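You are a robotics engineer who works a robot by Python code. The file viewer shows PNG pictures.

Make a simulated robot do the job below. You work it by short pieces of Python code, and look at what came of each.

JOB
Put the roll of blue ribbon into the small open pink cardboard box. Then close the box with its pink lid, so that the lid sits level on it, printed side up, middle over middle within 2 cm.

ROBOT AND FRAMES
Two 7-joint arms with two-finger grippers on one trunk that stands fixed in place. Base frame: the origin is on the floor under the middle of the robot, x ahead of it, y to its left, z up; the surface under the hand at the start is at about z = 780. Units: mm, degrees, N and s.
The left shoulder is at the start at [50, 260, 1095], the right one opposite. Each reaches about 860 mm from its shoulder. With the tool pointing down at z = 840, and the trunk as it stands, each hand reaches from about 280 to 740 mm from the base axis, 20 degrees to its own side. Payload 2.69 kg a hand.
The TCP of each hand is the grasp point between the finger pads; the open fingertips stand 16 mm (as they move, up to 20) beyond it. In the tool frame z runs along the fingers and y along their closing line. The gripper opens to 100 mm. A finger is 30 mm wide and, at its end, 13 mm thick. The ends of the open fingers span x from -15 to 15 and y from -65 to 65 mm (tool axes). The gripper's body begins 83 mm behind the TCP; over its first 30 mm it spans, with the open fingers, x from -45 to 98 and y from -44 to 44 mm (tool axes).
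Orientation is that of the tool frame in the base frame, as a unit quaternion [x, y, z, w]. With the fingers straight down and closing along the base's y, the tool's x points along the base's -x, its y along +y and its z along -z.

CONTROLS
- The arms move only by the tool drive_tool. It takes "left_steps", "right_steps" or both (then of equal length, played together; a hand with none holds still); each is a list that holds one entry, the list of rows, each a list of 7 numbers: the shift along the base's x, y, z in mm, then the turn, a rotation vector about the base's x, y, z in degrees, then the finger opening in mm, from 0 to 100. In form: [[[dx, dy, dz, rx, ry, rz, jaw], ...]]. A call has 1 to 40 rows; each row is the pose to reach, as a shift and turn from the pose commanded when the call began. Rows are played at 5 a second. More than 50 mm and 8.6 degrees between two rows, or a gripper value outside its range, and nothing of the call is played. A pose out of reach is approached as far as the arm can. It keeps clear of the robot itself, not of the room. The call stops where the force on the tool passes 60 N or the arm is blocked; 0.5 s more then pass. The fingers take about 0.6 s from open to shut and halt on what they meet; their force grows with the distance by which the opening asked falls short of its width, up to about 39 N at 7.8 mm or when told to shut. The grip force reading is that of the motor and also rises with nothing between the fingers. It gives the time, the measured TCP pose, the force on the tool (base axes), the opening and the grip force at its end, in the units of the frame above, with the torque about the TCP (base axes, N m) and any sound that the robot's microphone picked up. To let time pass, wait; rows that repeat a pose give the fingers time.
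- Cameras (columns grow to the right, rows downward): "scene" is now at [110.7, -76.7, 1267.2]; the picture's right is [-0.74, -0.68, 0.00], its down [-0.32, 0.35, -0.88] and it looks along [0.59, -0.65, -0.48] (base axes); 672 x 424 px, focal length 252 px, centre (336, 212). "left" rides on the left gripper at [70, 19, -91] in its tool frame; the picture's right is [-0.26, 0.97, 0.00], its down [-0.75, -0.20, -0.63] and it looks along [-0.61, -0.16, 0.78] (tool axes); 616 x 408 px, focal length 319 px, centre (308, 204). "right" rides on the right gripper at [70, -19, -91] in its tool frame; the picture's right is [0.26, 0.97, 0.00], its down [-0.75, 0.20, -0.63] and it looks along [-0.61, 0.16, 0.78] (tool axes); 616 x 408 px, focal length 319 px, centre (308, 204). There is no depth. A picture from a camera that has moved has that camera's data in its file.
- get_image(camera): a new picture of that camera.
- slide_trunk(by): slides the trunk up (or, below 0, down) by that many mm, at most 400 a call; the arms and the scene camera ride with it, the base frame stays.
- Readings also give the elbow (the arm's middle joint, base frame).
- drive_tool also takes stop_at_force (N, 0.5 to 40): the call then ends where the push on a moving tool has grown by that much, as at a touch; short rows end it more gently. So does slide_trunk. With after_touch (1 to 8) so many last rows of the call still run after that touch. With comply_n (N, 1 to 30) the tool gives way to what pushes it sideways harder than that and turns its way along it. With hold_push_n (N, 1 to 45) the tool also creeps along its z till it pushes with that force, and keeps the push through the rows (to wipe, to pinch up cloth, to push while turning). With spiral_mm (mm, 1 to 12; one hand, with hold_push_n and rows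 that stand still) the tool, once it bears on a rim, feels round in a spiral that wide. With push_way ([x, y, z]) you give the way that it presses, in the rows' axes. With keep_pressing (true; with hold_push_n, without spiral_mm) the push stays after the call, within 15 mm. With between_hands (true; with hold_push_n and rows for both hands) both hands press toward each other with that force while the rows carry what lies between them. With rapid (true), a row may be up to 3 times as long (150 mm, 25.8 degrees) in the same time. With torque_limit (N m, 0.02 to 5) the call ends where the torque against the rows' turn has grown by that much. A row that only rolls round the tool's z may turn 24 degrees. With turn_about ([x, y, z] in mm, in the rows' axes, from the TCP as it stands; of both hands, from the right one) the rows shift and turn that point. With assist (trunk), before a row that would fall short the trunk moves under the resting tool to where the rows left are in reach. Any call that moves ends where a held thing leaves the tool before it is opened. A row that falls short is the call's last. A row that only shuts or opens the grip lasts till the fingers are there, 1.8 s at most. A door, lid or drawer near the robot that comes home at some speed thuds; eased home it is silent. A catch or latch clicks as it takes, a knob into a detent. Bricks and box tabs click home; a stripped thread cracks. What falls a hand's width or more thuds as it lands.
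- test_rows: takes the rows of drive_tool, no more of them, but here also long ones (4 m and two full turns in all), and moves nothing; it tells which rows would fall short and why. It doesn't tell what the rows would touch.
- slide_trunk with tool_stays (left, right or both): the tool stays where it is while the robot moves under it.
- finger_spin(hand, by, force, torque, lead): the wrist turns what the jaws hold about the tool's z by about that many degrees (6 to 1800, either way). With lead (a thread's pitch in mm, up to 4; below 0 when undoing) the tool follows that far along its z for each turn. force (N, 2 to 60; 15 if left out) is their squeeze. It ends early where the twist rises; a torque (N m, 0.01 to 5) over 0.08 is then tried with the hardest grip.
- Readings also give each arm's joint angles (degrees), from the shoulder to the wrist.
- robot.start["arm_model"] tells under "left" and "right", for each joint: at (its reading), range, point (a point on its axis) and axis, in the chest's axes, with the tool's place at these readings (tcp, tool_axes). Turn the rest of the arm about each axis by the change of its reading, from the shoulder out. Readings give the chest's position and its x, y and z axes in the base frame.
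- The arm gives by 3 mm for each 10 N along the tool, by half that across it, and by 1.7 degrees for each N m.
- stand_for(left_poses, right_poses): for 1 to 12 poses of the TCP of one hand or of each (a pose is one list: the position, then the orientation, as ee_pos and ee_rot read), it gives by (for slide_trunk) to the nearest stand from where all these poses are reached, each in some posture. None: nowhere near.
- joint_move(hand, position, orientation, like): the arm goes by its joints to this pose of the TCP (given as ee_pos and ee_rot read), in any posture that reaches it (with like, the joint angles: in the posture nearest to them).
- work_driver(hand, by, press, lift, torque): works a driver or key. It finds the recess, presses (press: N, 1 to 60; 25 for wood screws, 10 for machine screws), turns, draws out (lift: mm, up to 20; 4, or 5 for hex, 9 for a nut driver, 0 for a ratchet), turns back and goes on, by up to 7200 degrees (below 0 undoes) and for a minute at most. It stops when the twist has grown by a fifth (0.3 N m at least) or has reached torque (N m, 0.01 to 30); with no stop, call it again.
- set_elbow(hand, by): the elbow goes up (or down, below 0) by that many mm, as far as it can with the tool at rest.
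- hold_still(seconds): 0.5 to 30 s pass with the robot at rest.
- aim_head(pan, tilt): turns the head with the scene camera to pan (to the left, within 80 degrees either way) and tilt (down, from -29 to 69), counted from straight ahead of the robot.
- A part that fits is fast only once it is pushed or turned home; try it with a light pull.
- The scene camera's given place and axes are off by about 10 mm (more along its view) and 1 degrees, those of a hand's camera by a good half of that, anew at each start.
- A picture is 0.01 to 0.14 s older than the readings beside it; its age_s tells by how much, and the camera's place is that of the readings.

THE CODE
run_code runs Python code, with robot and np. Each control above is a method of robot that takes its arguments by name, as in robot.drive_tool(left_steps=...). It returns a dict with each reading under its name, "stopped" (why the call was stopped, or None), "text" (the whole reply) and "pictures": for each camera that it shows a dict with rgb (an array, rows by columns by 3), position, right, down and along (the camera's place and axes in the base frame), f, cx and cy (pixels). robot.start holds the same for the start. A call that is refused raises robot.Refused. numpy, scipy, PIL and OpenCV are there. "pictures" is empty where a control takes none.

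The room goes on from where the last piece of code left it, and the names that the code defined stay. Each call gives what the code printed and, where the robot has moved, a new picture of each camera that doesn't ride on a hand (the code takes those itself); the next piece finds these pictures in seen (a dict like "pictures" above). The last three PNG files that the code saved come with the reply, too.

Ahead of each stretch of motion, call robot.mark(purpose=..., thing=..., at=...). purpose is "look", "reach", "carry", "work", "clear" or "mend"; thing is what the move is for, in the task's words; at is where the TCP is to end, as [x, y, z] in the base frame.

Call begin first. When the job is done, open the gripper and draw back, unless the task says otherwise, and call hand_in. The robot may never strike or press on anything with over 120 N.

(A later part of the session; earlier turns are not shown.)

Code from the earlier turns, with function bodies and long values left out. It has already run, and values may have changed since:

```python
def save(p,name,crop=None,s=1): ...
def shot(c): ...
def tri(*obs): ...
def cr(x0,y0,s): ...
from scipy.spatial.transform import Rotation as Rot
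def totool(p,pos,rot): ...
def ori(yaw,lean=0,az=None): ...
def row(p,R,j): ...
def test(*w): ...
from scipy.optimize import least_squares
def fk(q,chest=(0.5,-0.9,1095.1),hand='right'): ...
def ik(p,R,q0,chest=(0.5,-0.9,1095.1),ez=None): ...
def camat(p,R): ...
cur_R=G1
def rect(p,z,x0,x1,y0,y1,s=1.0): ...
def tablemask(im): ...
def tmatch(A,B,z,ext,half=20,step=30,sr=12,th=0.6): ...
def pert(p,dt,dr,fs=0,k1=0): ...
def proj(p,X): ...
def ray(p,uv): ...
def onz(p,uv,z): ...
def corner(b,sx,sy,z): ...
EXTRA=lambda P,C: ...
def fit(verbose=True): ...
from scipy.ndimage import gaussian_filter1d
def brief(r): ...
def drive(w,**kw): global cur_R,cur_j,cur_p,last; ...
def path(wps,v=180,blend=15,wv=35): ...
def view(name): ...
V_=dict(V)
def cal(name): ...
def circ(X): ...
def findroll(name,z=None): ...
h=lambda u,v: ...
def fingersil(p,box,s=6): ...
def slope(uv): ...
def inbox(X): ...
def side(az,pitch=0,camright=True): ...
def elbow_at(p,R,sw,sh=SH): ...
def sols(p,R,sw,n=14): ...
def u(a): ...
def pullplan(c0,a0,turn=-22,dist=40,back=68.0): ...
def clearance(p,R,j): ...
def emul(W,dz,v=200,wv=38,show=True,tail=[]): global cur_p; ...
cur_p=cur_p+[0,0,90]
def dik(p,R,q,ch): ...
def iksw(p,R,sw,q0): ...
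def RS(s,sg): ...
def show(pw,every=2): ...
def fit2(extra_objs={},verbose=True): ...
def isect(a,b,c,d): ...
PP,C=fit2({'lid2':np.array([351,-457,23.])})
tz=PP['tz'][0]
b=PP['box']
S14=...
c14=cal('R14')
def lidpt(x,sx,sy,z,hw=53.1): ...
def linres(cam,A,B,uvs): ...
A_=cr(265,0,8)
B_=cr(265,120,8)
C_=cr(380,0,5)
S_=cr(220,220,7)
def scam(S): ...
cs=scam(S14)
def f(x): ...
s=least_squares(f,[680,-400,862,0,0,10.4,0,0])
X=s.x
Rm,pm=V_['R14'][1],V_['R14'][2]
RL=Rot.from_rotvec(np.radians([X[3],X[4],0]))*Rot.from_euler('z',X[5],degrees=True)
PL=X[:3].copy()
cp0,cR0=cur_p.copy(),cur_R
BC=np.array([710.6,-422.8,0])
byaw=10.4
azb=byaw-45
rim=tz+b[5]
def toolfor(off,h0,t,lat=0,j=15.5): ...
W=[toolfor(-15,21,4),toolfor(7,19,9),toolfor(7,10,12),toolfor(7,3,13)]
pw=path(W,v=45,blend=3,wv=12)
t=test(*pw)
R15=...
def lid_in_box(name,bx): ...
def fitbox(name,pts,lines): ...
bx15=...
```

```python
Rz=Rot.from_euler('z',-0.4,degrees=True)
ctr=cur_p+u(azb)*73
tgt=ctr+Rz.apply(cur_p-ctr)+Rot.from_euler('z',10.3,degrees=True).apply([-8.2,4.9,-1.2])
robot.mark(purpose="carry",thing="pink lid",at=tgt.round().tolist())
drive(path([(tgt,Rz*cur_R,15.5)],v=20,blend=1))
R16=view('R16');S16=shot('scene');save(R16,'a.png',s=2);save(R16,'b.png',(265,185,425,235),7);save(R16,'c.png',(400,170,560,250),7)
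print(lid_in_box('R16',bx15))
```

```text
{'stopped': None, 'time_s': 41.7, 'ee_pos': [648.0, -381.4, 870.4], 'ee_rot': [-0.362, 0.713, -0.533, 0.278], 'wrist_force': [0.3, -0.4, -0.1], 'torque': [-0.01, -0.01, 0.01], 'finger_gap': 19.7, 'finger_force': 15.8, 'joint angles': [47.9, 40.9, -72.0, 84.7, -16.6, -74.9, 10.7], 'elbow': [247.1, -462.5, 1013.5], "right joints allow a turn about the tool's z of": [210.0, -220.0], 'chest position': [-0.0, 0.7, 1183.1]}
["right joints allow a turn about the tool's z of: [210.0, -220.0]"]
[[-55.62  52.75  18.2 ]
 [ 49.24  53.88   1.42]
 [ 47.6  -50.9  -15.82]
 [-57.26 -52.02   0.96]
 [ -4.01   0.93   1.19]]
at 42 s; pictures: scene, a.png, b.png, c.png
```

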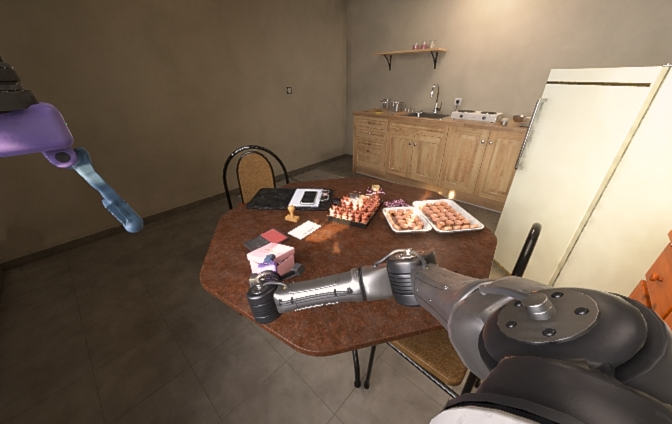

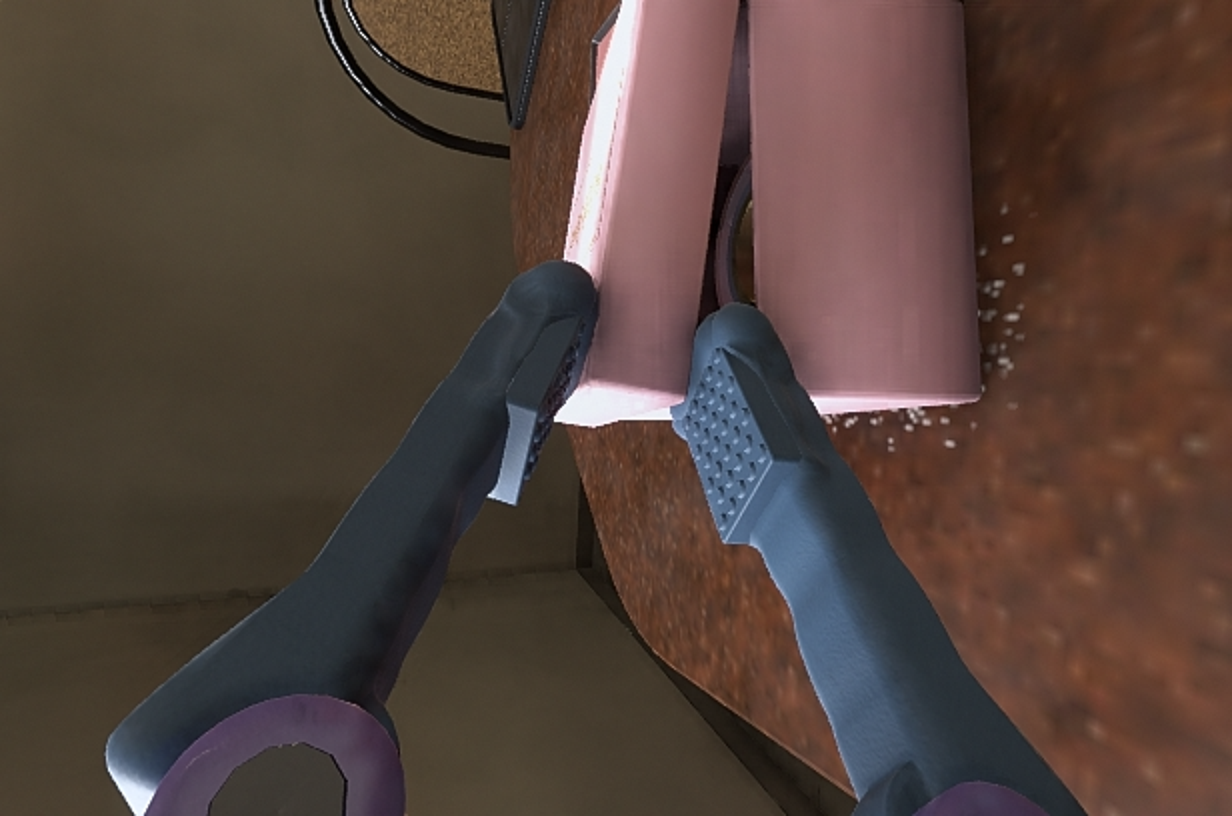

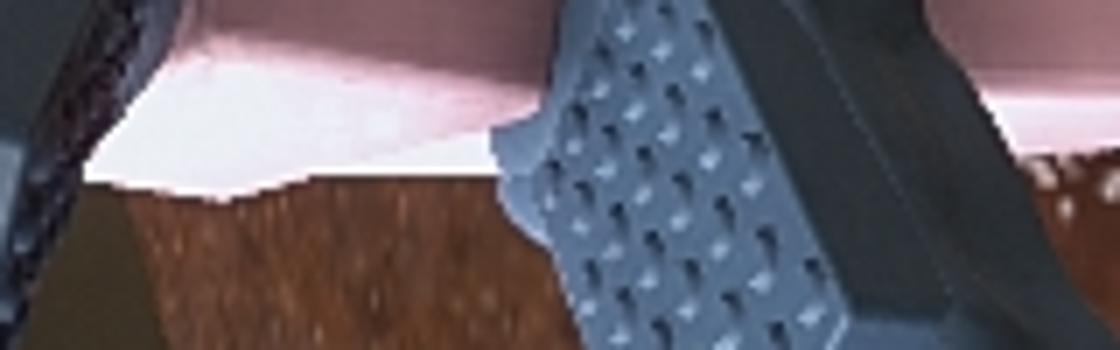

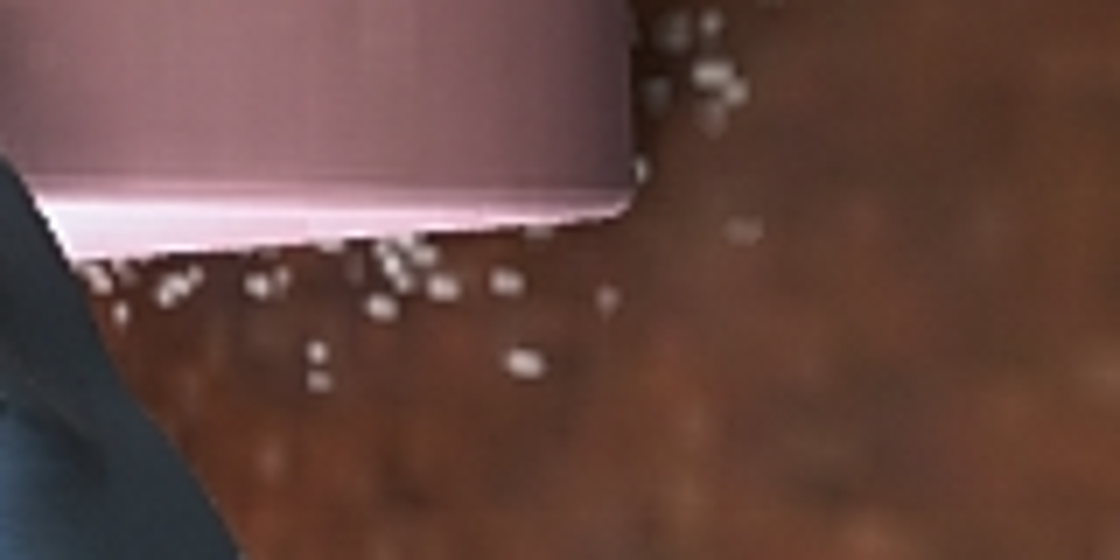

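```python
Db=cr(265,185,7);Dc=cr(400,170,7)
bx16=fitbox('R16',[((-1,1,0,.5),Dc(630,210)),((-1,-1,0,.5),h(963,2))],
 [((-1,1,0),(-1,0,0),[h(970,150),Dc(630,0)]),((-1,1,1,1.5),(-1,0,1,1.5),[h(748,0),h(757,300)]),((1,-1,1,2),(1,-1,0,2),[h(720,163),h(742,166)]),((-1,1,0),(1,1,0),[Dc(120,260),Dc(480,228)]),((1,1,0,.3),(1,1,1,.3),[Db(320,176),Db(490,176)])])
print(lid_in_box('R16',bx16))
save(R16,'a.png',(335,0,415,100),9);save(S16,'b.png',(235,230,315,300),12)
```

```text
[ 707.36 -422.64    9.5     1.46] [ 1.46  0.45 -0.03  0.14  0.6   0.78  0.04  0.2  -0.63  0.89  1.22  0.6  -0.09  1.14  1.03]
[[-51.76  51.29  16.77]
 [ 53.08  53.81  -0.01]
 [ 52.84 -50.98 -17.25]
 [-51.99 -53.5   -0.47]
 [  0.54   0.16  -0.24]]
at 42 s; pictures: a.png, b.png
```

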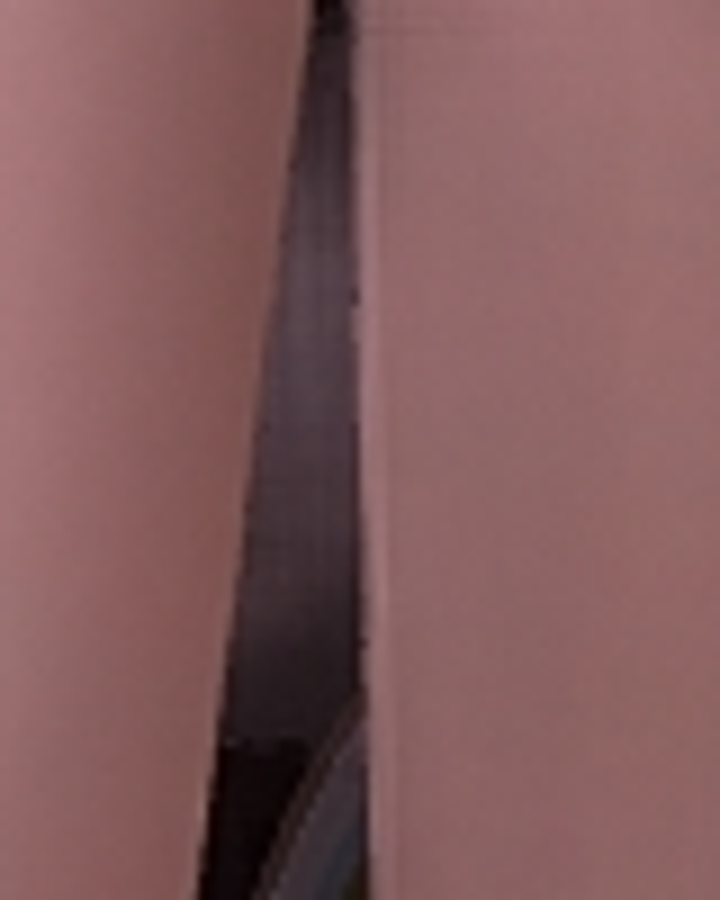

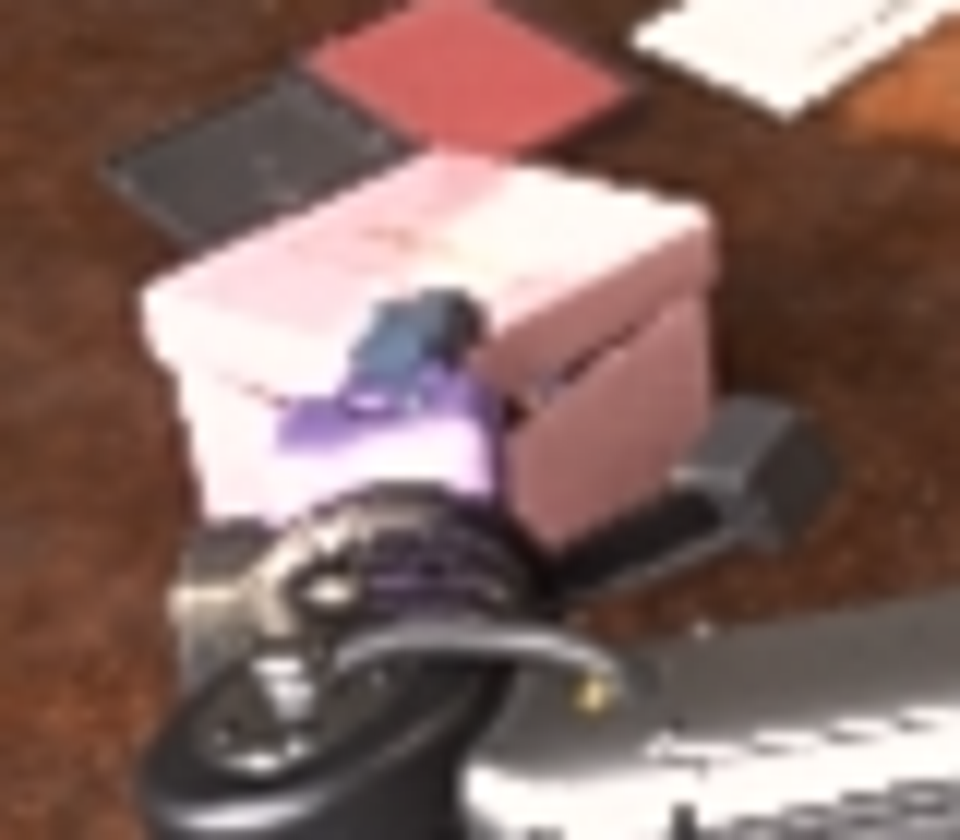

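```python
p=cur_p+[0,0,2.0];Rr=cur_R
robot.mark(purpose="clear",thing="pink lid",at=(p-u(azb)*32).round().tolist())
drive([(p,Rr,26),(p-u(azb)*0.5,Rr,26),(p-u(azb)*1,Rr,26),(p-u(azb)*6,Rr,26),(p-u(azb)*18,Rr,26),(p-u(azb)*28,Rr,26),(p-u(azb)*32,Rr,26)])
R17=view('R17');S17=shot('scene');save(R17,'a.png',s=2);save(S17,'b.png',(235,230,315,300),12)
```

```text
{'stopped': None, 'time_s': 43.6, 'ee_pos': [621.9, -362.1, 873.8], 'ee_rot': [-0.362, 0.713, -0.532, 0.278], 'wrist_force': [0.5, 0.6, -0.1], 'torque': [0.0, 0.0, -0.01], 'finger_gap': 26.0, 'finger_force': 0.0, 'joint angles': [47.0, 42.1, -73.5, 91.2, -17.0, -80.4, 11.2], 'elbow': [241.3, -466.6, 1011.6], "right joints allow a turn about the tool's z of": [210.0, -220.0], 'chest position': [-0.0, 0.7, 1182.7]}
["right joints allow a turn about the tool's z of: [210.0, -220.0]"]
at 44 s; pictures: scene, a.png, b.png
```

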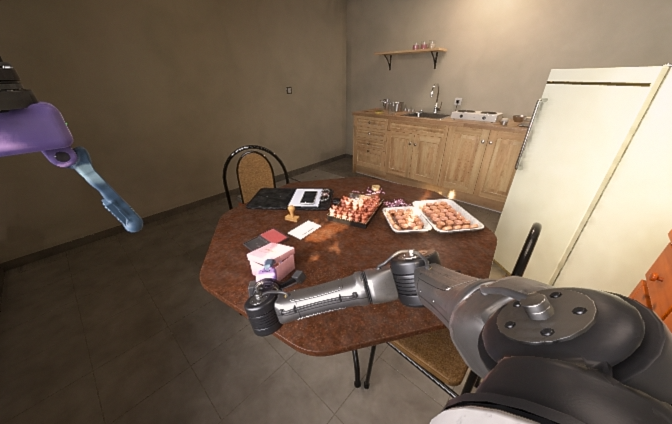

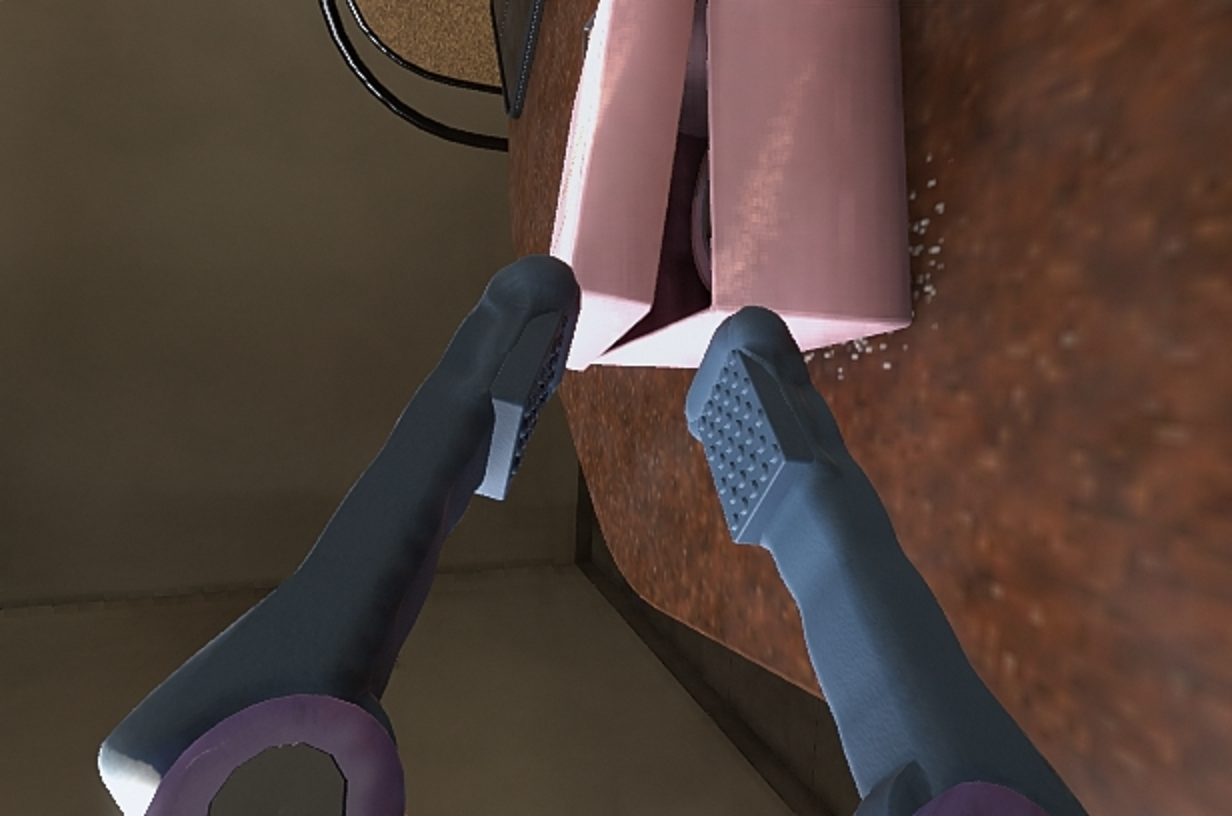

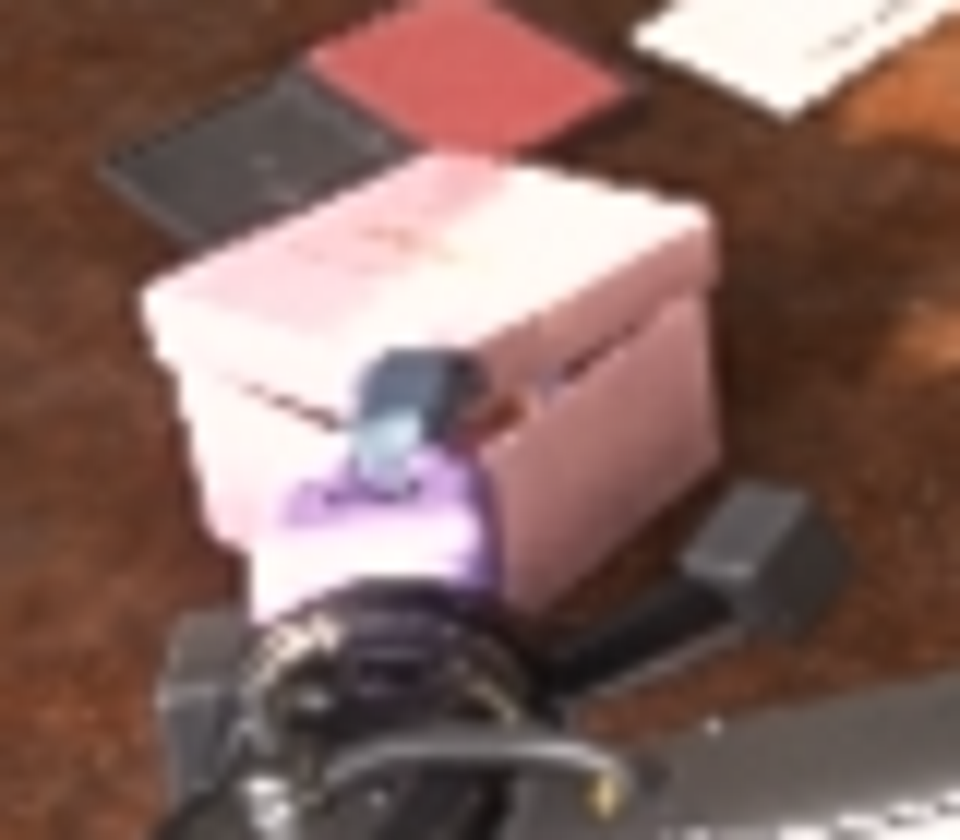

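```python
save(R17,'a.png',(270,0,370,100),9);save(R17,'b.png',(270,100,370,200),9);save(R17,'c.png',(380,0,480,200),5)
```

```text
at 44 s; pictures: a.png, b.png, c.png
```

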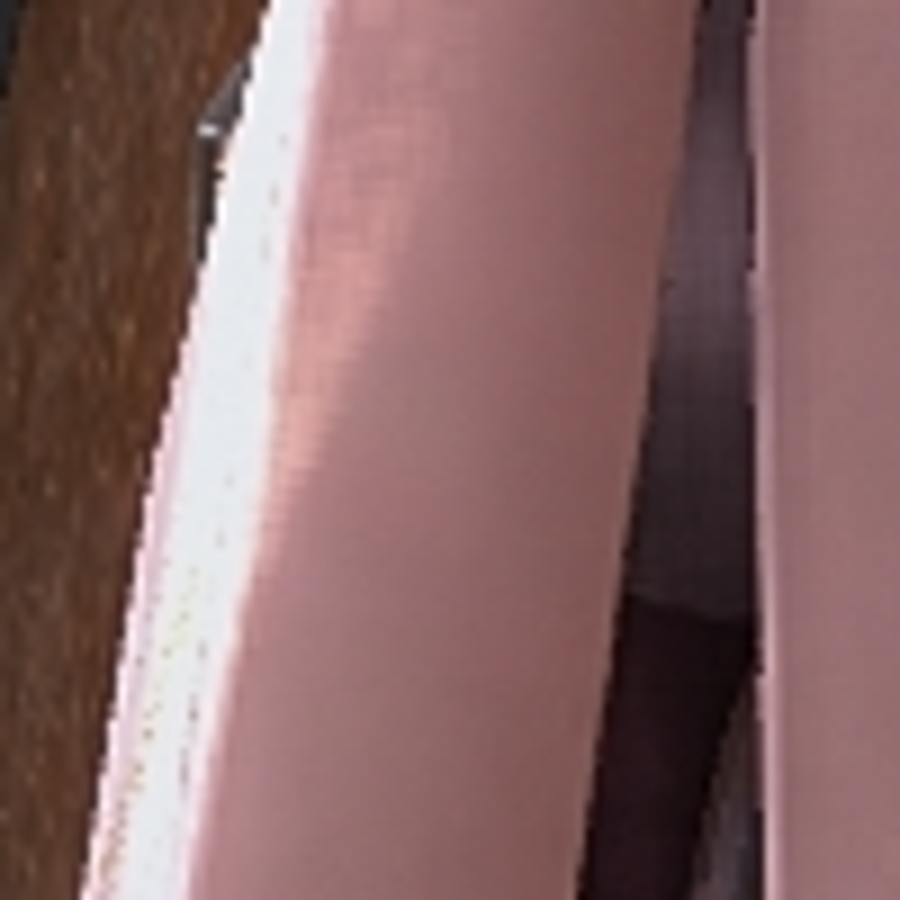

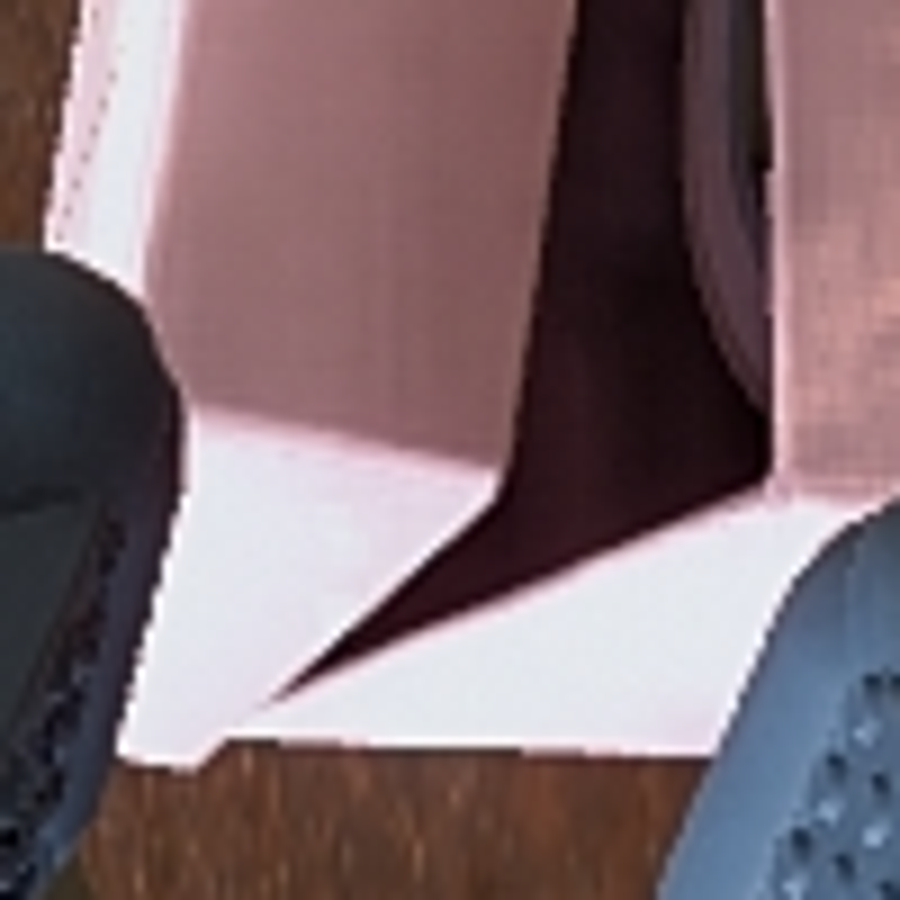

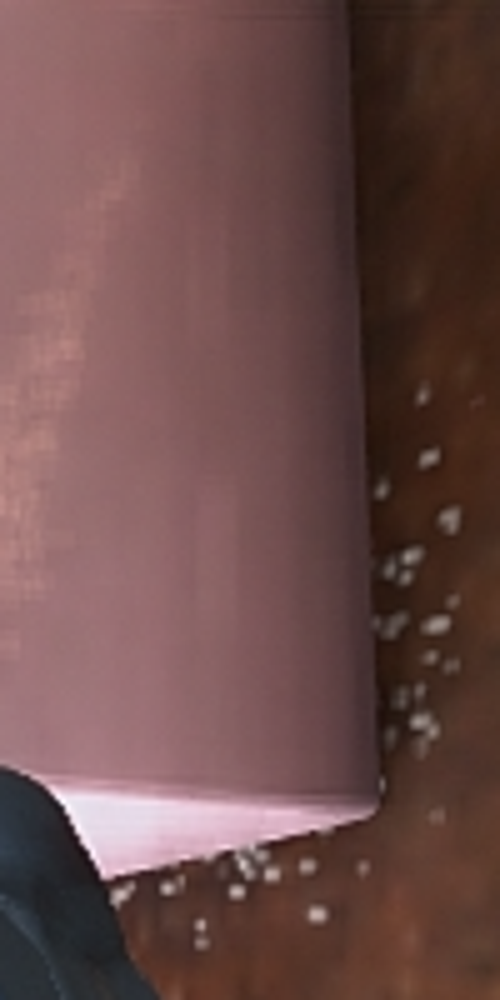

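```python
Ea=cr(270,0,9);Eb=cr(270,100,9);Ec=cr(380,0,5)
bx17=fitbox('R17',[((-1,1,0,.5),Ec(380,808)),((-1,1,1,.7),Eb(775,488))],
 [((-1,1,0),(-1,0,0),[Ec(350,0),Ec(376,700)]),((-1,1,1,1.5),(-1,0,1,1.5),[Ea(749,0),Eb(772,440)]),((1,-1,1,2),(1,-1,0,2),[Ea(630,597),Ea(750,622)]),((-1,1,0),(1,1,0),[Ec(110,880),Ec(300,832)]),((1,1,0,.3),(1,1,1,.3),[Eb(230,741),Eb(710,759)]),((-1,1,1,1.5),(1,1,1,1.5),[Eb(300,688),Eb(700,508)])])
c17=cal('R17')
def f(x):
    L=lambda *a,**k:lidpt(x,*a,**k)
    r=[proj(c17,L(-1,1,0.3,hw=52.6))-Eb(500,483),proj(c17,L(1,1,0,hw=52.7))-Eb(192,773),
       linres(c17,L(-1,1,0,hw=52.6),L(-1,1,20,hw=52.6),[Eb(195,408)]),
       linres(c17,L(-1,1,0),L(-1,0,0),[Ea(698,0),Ea(577,900),Eb(512,450)]),
       linres(c17,L(-1,1,19.5),L(-1,0,19.5),[Ea(335,0),Ea(192,900),Eb(150,280)]),
       linres(c17,L(-1,1,0),L(1,1,0),[Eb(272,702),Eb(400,585)]),
       linres(c17,L(-1,-1,20),L(1,-1,20),[Ea(267,0),Ea(185,340)]),linres(c17,L(1,-1,20),L(1,1,20),[Ea(112,700),Eb(43,240)])]
    return np.concatenate(r)
s=least_squares(f,[708,-422,841,7,10,10,]);X17=s.x;print(X17,s.fun)
Rb=Rot.from_euler('z',-bx17[2],degrees=True)
print(np.array([Rb.apply(lidpt(X17,*k,0)-[bx17[0],bx17[1],rim+bx17[3]]) for k in[(-1,1),(1,1),(1,-1),(-1,-1),(0,0)]]))
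```

```text
[ 708.22 -421.6     9.89    0.98] [ 0.98 -0.19  0.44  0.89  0.15 -0.29  0.4  -0.47  0.27  0.66  0.31  0.48 -0.23  0.6   0.6   0.65 -0.21]
[ 709.04 -422.19  840.9     7.62   10.64   10.45] [ 0.06 -0.78  0.01  0.03 -0.75  0.29 -0.22  0.02 -0.13  0.16 -0.02 -0.08  0.08 -0.16  0.16 -0.07  0.12]
[[-51.55  50.46  17.19]
 [ 53.3   52.86   0.49]
 [ 52.95 -51.91 -16.82]
 [-51.91 -54.32  -0.13]
 [  0.7   -0.73   0.18]]
at 44 s; pictures: none, as the robot has not moved
```

```python
azb=10.2-45;HP=side(azb,50,True)
pp=np.array([708.7,-422.1,0])+u(azb)*7.0
robot.mark(purpose="reach",thing="pink lid",at=(pp+[0,0,884]).round().tolist())
pw=path([(cur_p+u(azb)*8+[0,0,40],side(azb,32,True),12),(pp-u(azb)*45+[0,0,915],side(azb,46,True),0),(pp+[0,0,900],HP,0),(pp+[0,0,884],HP,0)],v=130,blend=8,wv=35)
t=test(*(pw+[(pp+[0,0,858],HP,0)]));print(len(pw),t)
if t.startswith('every'):
    drive(pw)
    R18=view('R18');S18=shot('scene');save(R18,'a.png',s=2);save(S18,'b.png',(235,225,315,295),12)
```

```text
9 every row is in reach
{'stopped': None, 'time_s': 45.7, 'ee_pos': [713.2, -424.0, 882.1], 'ee_rot': [-0.436, 0.832, -0.304, 0.159], 'wrist_force': [0.5, 0.2, -0.3], 'torque': [-0.01, 0.0, 0.0], 'finger_gap': 0.0, 'finger_force': 35.8, 'joint angles': [61.3, 36.1, -61.0, 61.0, 30.2, -66.2, -27.9], 'elbow': [296.4, -438.4, 1059.2], "right joints allow a turn about the tool's z of": [260.0, -160.0], 'chest position': [-0.0, 0.7, 1182.7]}
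["right joints allow a turn about the tool's z of: [260.0, -160.0]"]
at 46 s; pictures: scene, a.png, b.png
```

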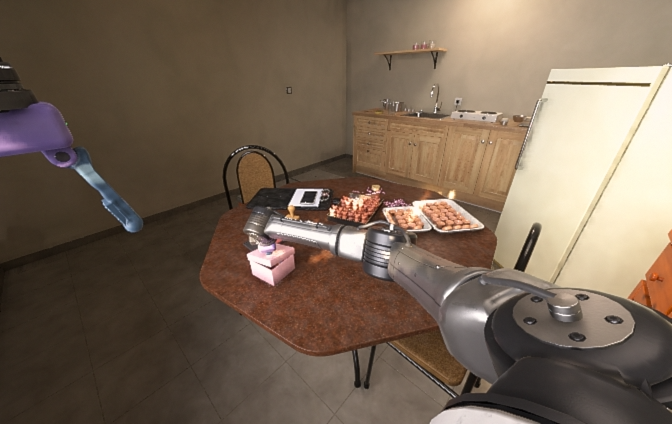

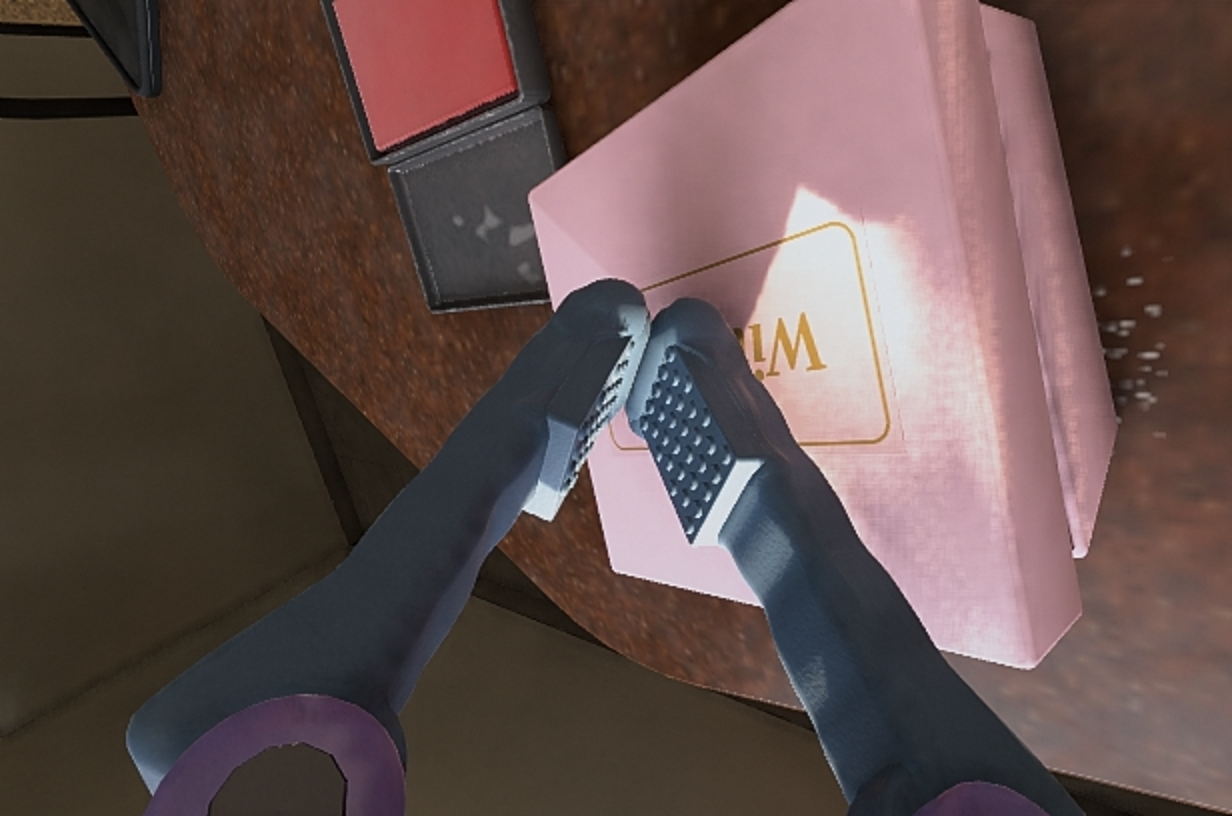

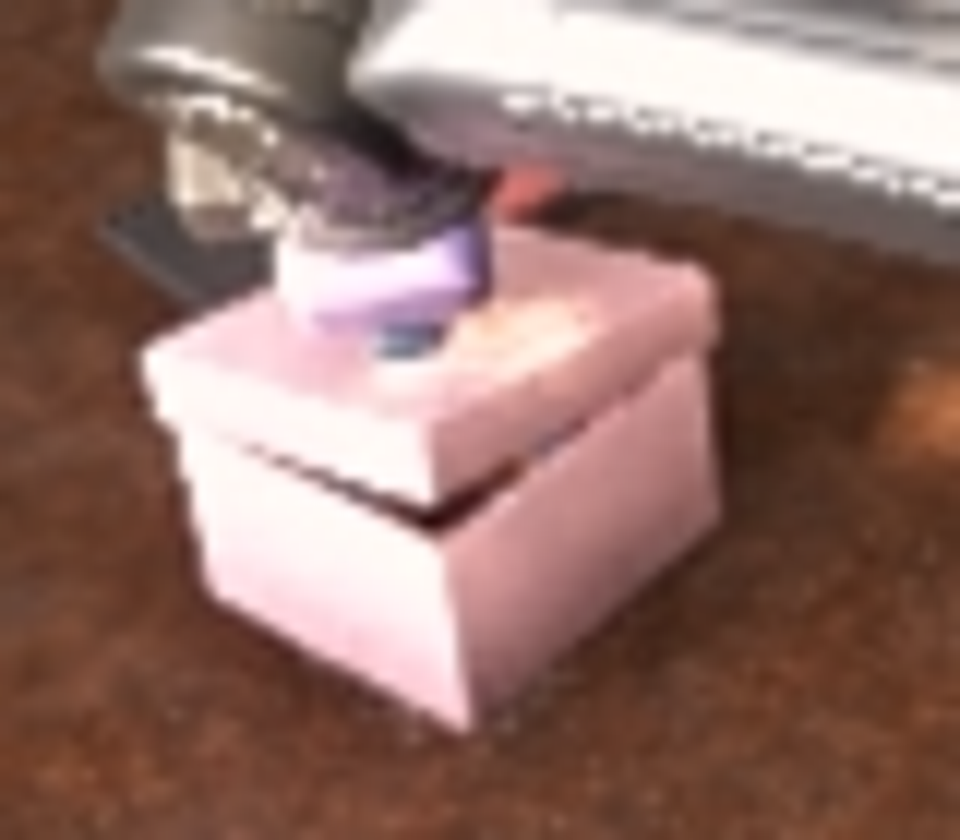

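```python
robot.mark(purpose="work",thing="pink lid",at=[709,-422,860])
p=cur_p.copy()
drive([(p-u(azb)*d,HP,0) for d in(0,0,0,0,1,2,3,4,5,6,6,6,6,6)],hold_push_n=12,push_way=[0,0,-1])
R19=view('R19');S19=shot('scene');save(R19,'a.png',s=2);save(S19,'b.png',(235,225,315,295),12)
```

```text
time_s: 48.7
left_ee_pos: [439.9, -50.1, 1225.7]
left_ee_rot: [0.0, 1.0, -0.001, 0.001]
left_wrist_force: [-0.3, 0.4, 0.8]
left_mean force: [0.1, 0.08, 0.04]
left_torque: [0.0, 0.01, 0.0]
left_finger_gap: 100.0
left_finger_force: 0.0
left_joint angles: [111.8, -1.2, -74.5, 69.1, 106.2, -110.9, 76.5]
left_elbow: [352.1, 235.3, 1311.6]
right_ee_pos: [710.1, -422.7, 877.7]
right_ee_rot: [-0.435, 0.831, -0.307, 0.164]
right_wrist_force: [1.4, -2.9, 12.1]
right_mean force: [2.09, -2.28, 12.11]
right_torque: [-0.06, 0.07, 0.0]
right_finger_gap: 0.0
right_finger_force: 36.4
right_joint angles: [60.3, 36.4, -61.0, 62.3, 29.1, -66.0, -26.5]
right_elbow: [296.5, -440.6, 1051.7]
right joints allow a turn about the tool's z of: [260.0, -160.0]
trunk travel left (down, up): [-242.0, 80.0]
chest position: [-1.2, -0.2, 1183.1]
chest axes: [[1.0, 0.0, 0.0013], [0.0, 1.0, -0.0007], [-0.0013, 0.0007, 1.0]]
head pan, tilt: [-47.3, 28.6]
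at 49 s; pictures: scene, a.png, b.png
```

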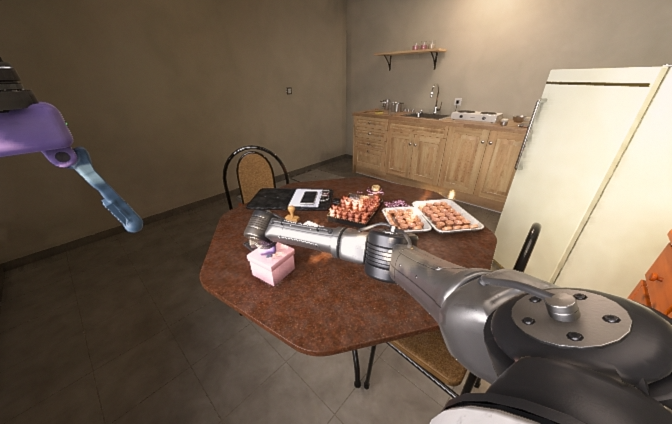

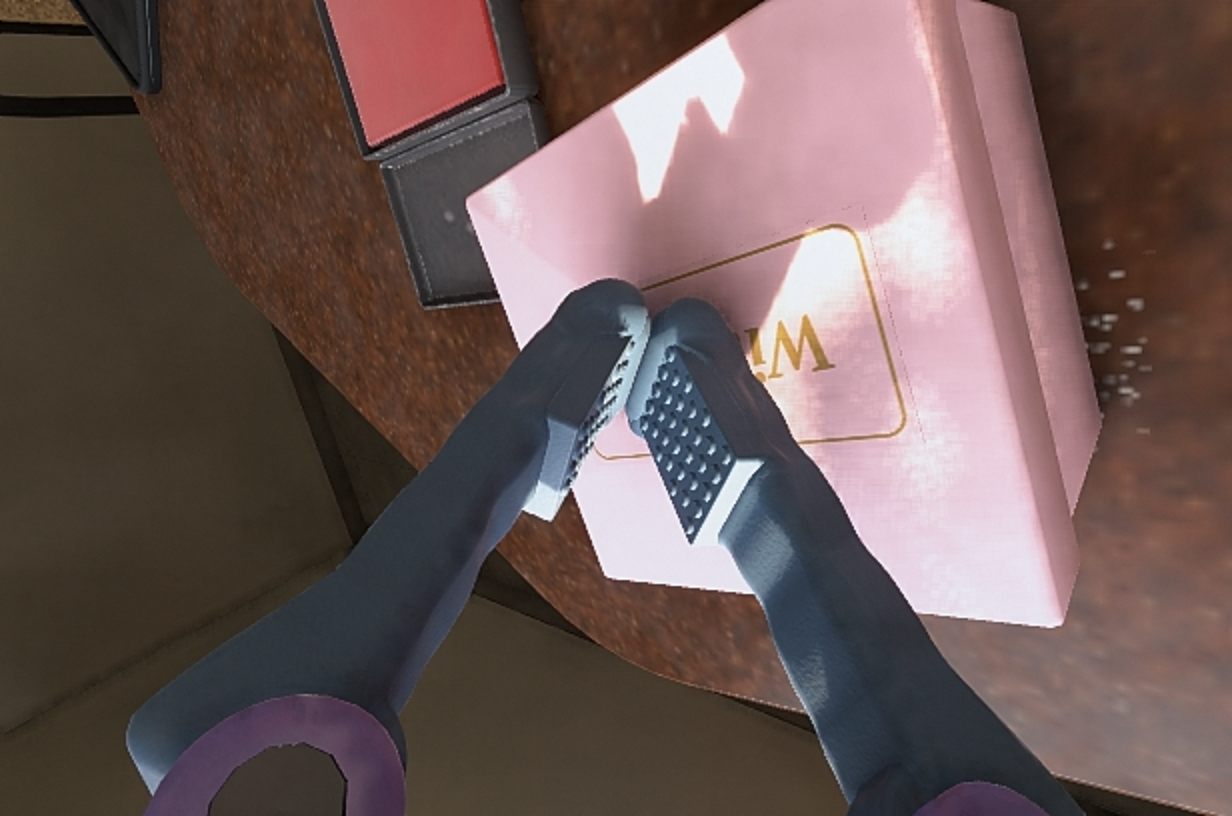

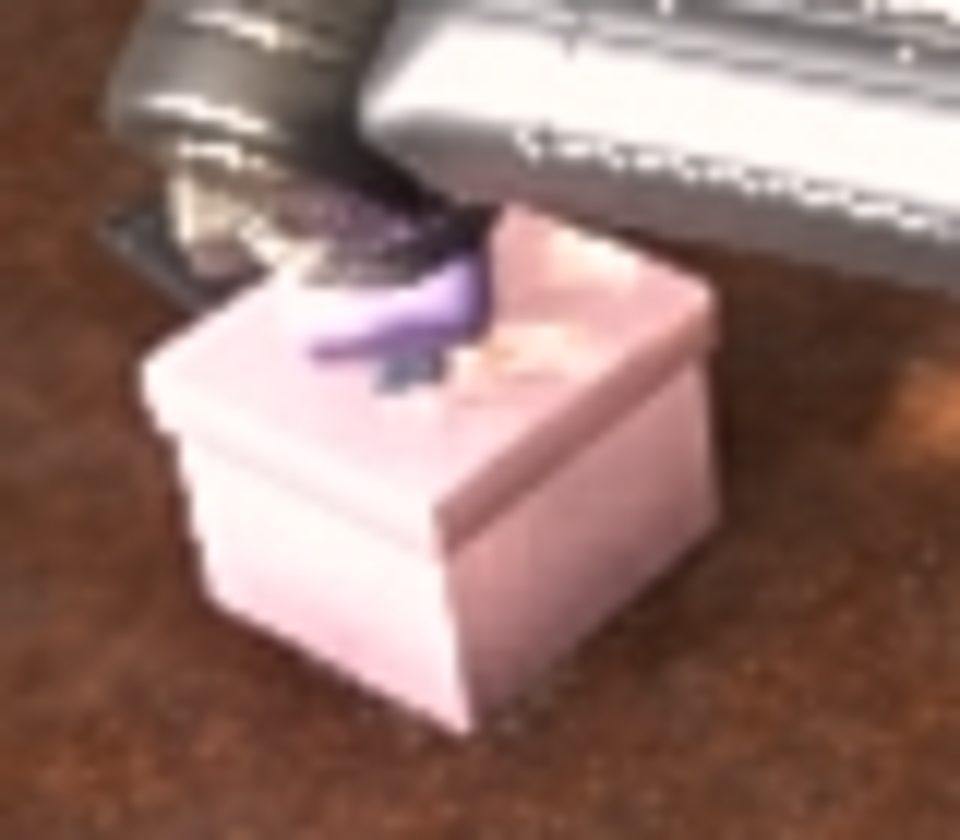

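```python
save(R19,'a.png',(440,0,560,110),8);save(R19,'b.png',(470,190,570,325),7);save(R18,'c.png',(470,190,570,345),6)
def fitlid(name,pts,lines,x0=[708,-422,840,0,0,10.]):
    c=cal(name)
    def f(x):
        r=[]
        for k,uv in pts: r.append(proj(c,lidpt(x,*k))-uv)
        for k1,k2,uvs in lines: r.append(linres(c,lidpt(x,*k1),lidpt(x,*k2),uvs))
        return np.concatenate(r)
    s=least_squares(f,x0);print(s.x,s.fun);return s.x
def rel(x,bx):
    Rb=Rot.from_euler('z',-bx[2],degrees=True)
    return np.array([Rb.apply(lidpt(x,*k,0)-[bx[0],bx[1],rim+bx[3]]) for k in[(-1,1),(1,1),(1,-1),(-1,-1),(0,0)]])
# automatic sub-pixel edges
from scipy.ndimage import map_coordinates
def edge(img,a,b_,n=14,w=3.5):
    a,b_=np.array(a,float),np.array(b_,float);d=(b_-a)/np.linalg.norm(b_-a);nr=np.array([d[1],-d[0]]);out=[]
    ts=np.arange(-w,w+.01,0.1);I=img.astype(float)
    for s in np.linspace(0,1,n):
        c=a+(b_-a)*s
        P=c+ts[:,None,None]*nr+np.arange(-2,3)[None,:,None]*d-0.5
        v=np.stack([map_coordinates(I[...,k],[P[...,1],P[...,0]],order=1,mode='nearest').mean(1) for k in range(3)],1)
        g=np.linalg.norm(gaussian_filter1d(v,6,axis=0,order=1,mode='nearest'),axis=1)
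        out.append(c+ts[g.argmax()]*nr)
    return np.array(out)
```

```text
at 49 s; pictures: a.png, b.png, c.png
```

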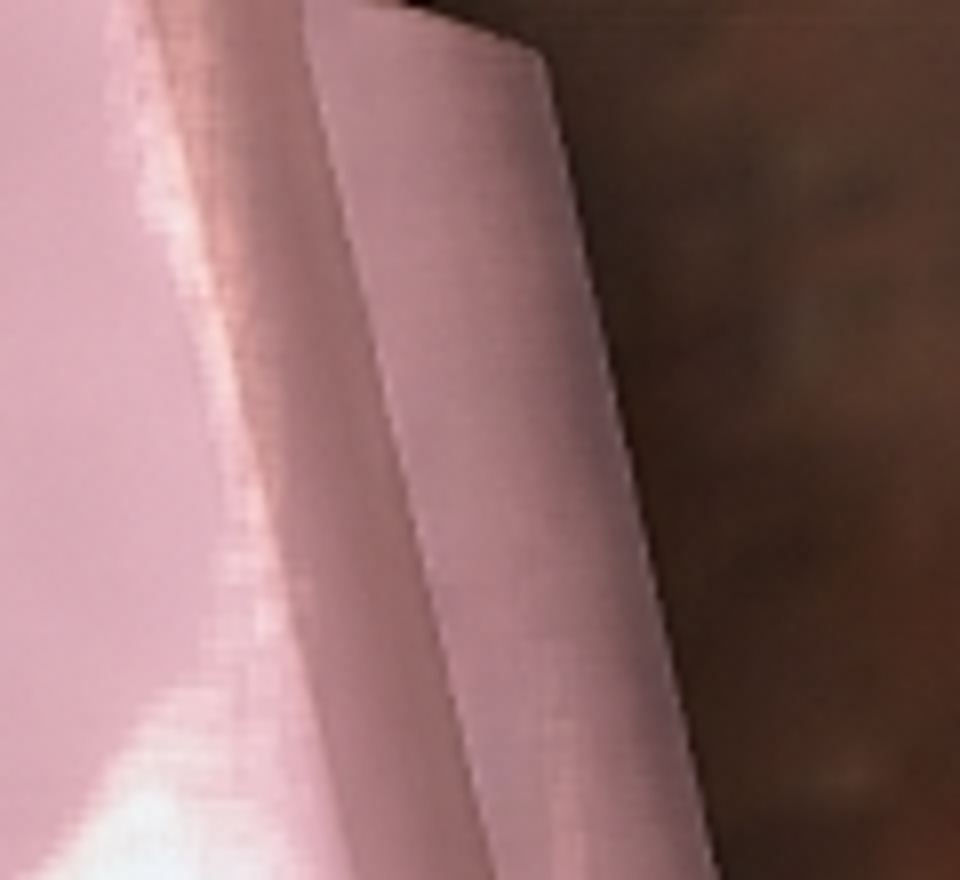

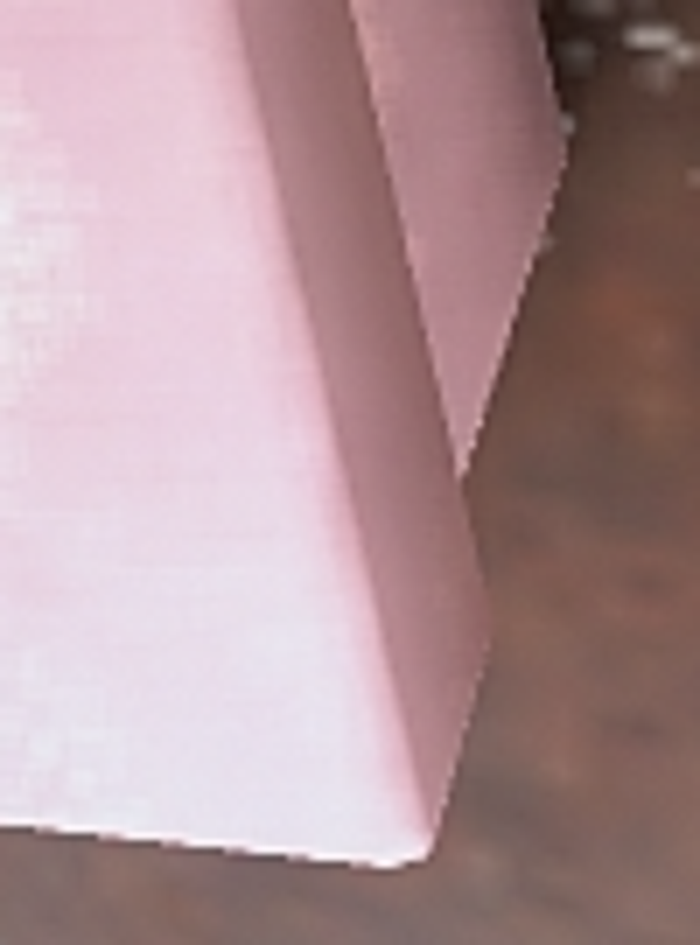

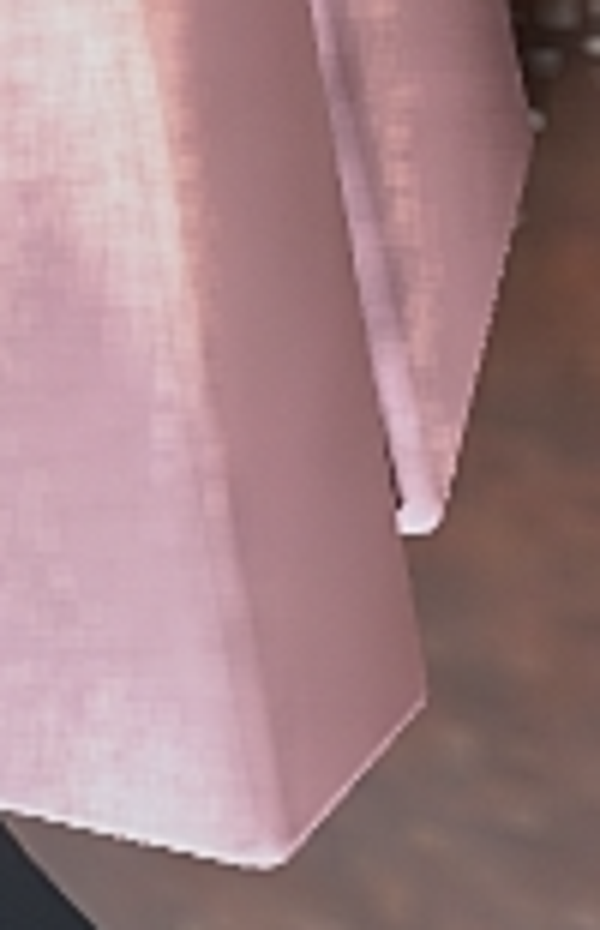

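```python
Fa=cr(440,0,8);Fb=cr(470,190,7);Fc=cr(470,190,6)
I=R19['rgb'];E=lambda a,b_:edge(I,h(*a),h(*b_),n=5,w=2.5)
X19=fitlid('R19',[((-1,1,0,52.7),Fb(491,640))],
 [((-1,-1,19.6,52.8),(1,-1,19.6,52.8),E((490,185),(750,12))),((1,-1,19.6,52.8),(1,1,19.6,52.8),np.vstack([E((473,225),(515,335)),E((578,500),(602,565))])),
  ((1,1,19.6,52.8),(-1,1,19.6,52.8),np.vstack([E((620,580),(740,593)),E((930,615),(1040,626))])),
  ((-1,1,0),(-1,-1,0),edge(I,Fa(310,80),Fb(480,580),n=6,w=2)),((-1,1,0,52.7),(-1,1,20,52.7),edge(I,Fb(480,690),Fb(440,820),n=3,w=2))])
bx19=fitbox('R19',[((-1,-1,0,.5),Fa(542,52))],[((-1,1,0),(-1,-1,0),edge(I,Fa(555,110),Fb(545,40),n=6,w=2)),((-1,1,0,.4),(-1,1,1,.4),edge(I,Fb(556,190),Fb(472,450),n=4,w=2)),((-1,-1,0,.4),(-1,-1,1,.4),[Fa(420,8)])])
print(rel(X19,bx19))
I=R18['rgb']
X18=fitlid('R18',[((-1,1,0,52.7),Fc(427,700))],
 [((-1,-1,19.6,52.8),(1,-1,19.6,52.8),E((545,179),(780,10))),((1,-1,19.6,52.8),(1,1,19.6,52.8),np.vstack([E((531,215),(549,295)),E((590,475),(608,555))])),
  ((1,1,19.6,52.8),(-1,1,19.6,52.8),np.vstack([E((625,574),(745,602)),E((950,650),(1020,667))])),
  ((-1,1,0),(-1,-1,0),[Fc(400,535),Fc(312,10),h(982,20)]),((-1,1,0,52.7),(-1,1,20,52.7),edge(I,Fc(410,722),Fc(300,848),n=3,w=2))],x0=X17)
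bx18=fitbox('R18',[((-1,-1,0,.5),h(1035,21)),((-1,1,1,.5),Fc(437,530))],[((-1,1,0),(-1,-1,0),edge(I,h(1040,45),h(1108,380),n=6,w=2)),((-1,1,0,.4),(-1,1,1,.4),edge(I,Fc(525,180),Fc(448,500),n=4,w=2))])
print(rel(X18,bx18))
```

```text
[ 708.47 -422.06  838.4     0.1    -0.03    9.87] [-0.18  0.47  0.09 -0.35  0.31  0.28 -0.36  0.06 -0.05  0.05  0.04  0.04  0.01 -0.03  0.03 -0.01  0.05 -0.09  0.04  0.08 -0.08 -0.14  0.1  -0.15 -0.   -0.15
 -0.   -0.11 -0.13  0.04  0.21  0.18  0.35  0.17  0.03  0.09]
[ 707.64 -420.72    9.55   -0.07] [-0.07 -0.83 -0.16  0.6   0.33  0.17  0.1  -0.17 -0.23 -0.15 -0.07  0.    0.08 -0.28]
[[-52.8   51.35  -1.23]
 [ 53.4   51.94  -1.14]
 [ 54.   -54.25  -1.31]
 [-52.2  -54.85  -1.4 ]
 [  0.6   -1.45  -1.27]]
[ 707.34 -423.08  841.45    7.7    10.86    9.86] [-0.56  1.2   0.06  0.05 -0.05 -0.05  0.05  0.07  0.16  0.05  0.04 -0.07 -0.02 -0.03 -0.04  0.05  0.04 -0.02 -0.17 -0.12 -0.07 -0.12 -0.16 -0.21 -0.27 -0.22
 -0.17  0.4   0.01 -0.26 -0.08 -0.1  -0.13]
[ 706.38 -421.52    9.63    0.42] [ 0.42 -1.11  0.54 -0.06 -0.14  0.57  0.44  0.41  0.18  0.15  0.02  0.08  0.11  0.13  0.06]
[[-51.21  49.77  18.57]
 [ 53.57  51.61   1.34]
 [ 52.56 -53.16 -16.01]
 [-52.22 -55.     1.22]
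 [  0.68  -1.7    1.28]]
at 49 s; pictures: none, as the robot has not moved
```

```python
robot.mark(purpose="work",thing="pink lid",at=[709,-421,860])
p=cur_p.copy()
drive([(p+u(121)*d,HP,0) for d in(0.4,0.8,1.1,1.4,1.7,2.0,2.25,2.5,2.75,3,3,3,3,3)],hold_push_n=12,push_way=[0,0,-1])
R20=view('R20');S20=shot('scene');save(R20,'a.png',s=2);save(S20,'b.png',(235,225,315,295),12)
```

```text
time_s: 51.7
left_ee_pos: [439.9, -50.2, 1225.7]
left_ee_rot: [0.0, 1.0, -0.001, 0.001]
left_wrist_force: [0.3, 0.6, -0.2]
left_mean force: [-0.2, 0.08, 0.27]
left_torque: [-0.02, 0.02, 0.02]
left_finger_gap: 100.0
left_finger_force: 0.0
left_joint angles: [111.8, -1.2, -74.5, 69.1, 106.2, -110.9, 76.5]
left_elbow: [352.1, 235.3, 1311.6]
right_ee_pos: [709.3, -421.1, 878.6]
right_ee_rot: [-0.435, 0.83, -0.307, 0.163]
right_wrist_force: [1.4, -3.9, 11.9]
right_mean force: [2.79, -3.44, 11.8]
right_torque: [-0.03, 0.03, -0.01]
right_finger_gap: 0.0
right_finger_force: 35.6
right_joint angles: [60.2, 36.4, -61.0, 62.8, 28.8, -66.3, -26.2]
right_elbow: [294.0, -441.9, 1053.9]
right joints allow a turn about the tool's z of: [260.0, -160.0]
trunk travel left (down, up): [-242.0, 80.0]
chest position: [-1.1, -0.3, 1183.1]
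chest axes: [[1.0, 0.0, 0.0012], [0.0, 1.0, -0.0005], [-0.0012, 0.0005, 1.0]]
head pan, tilt: [-47.3, 28.6]
at 52 s; pictures: scene, a.png, b.png
```

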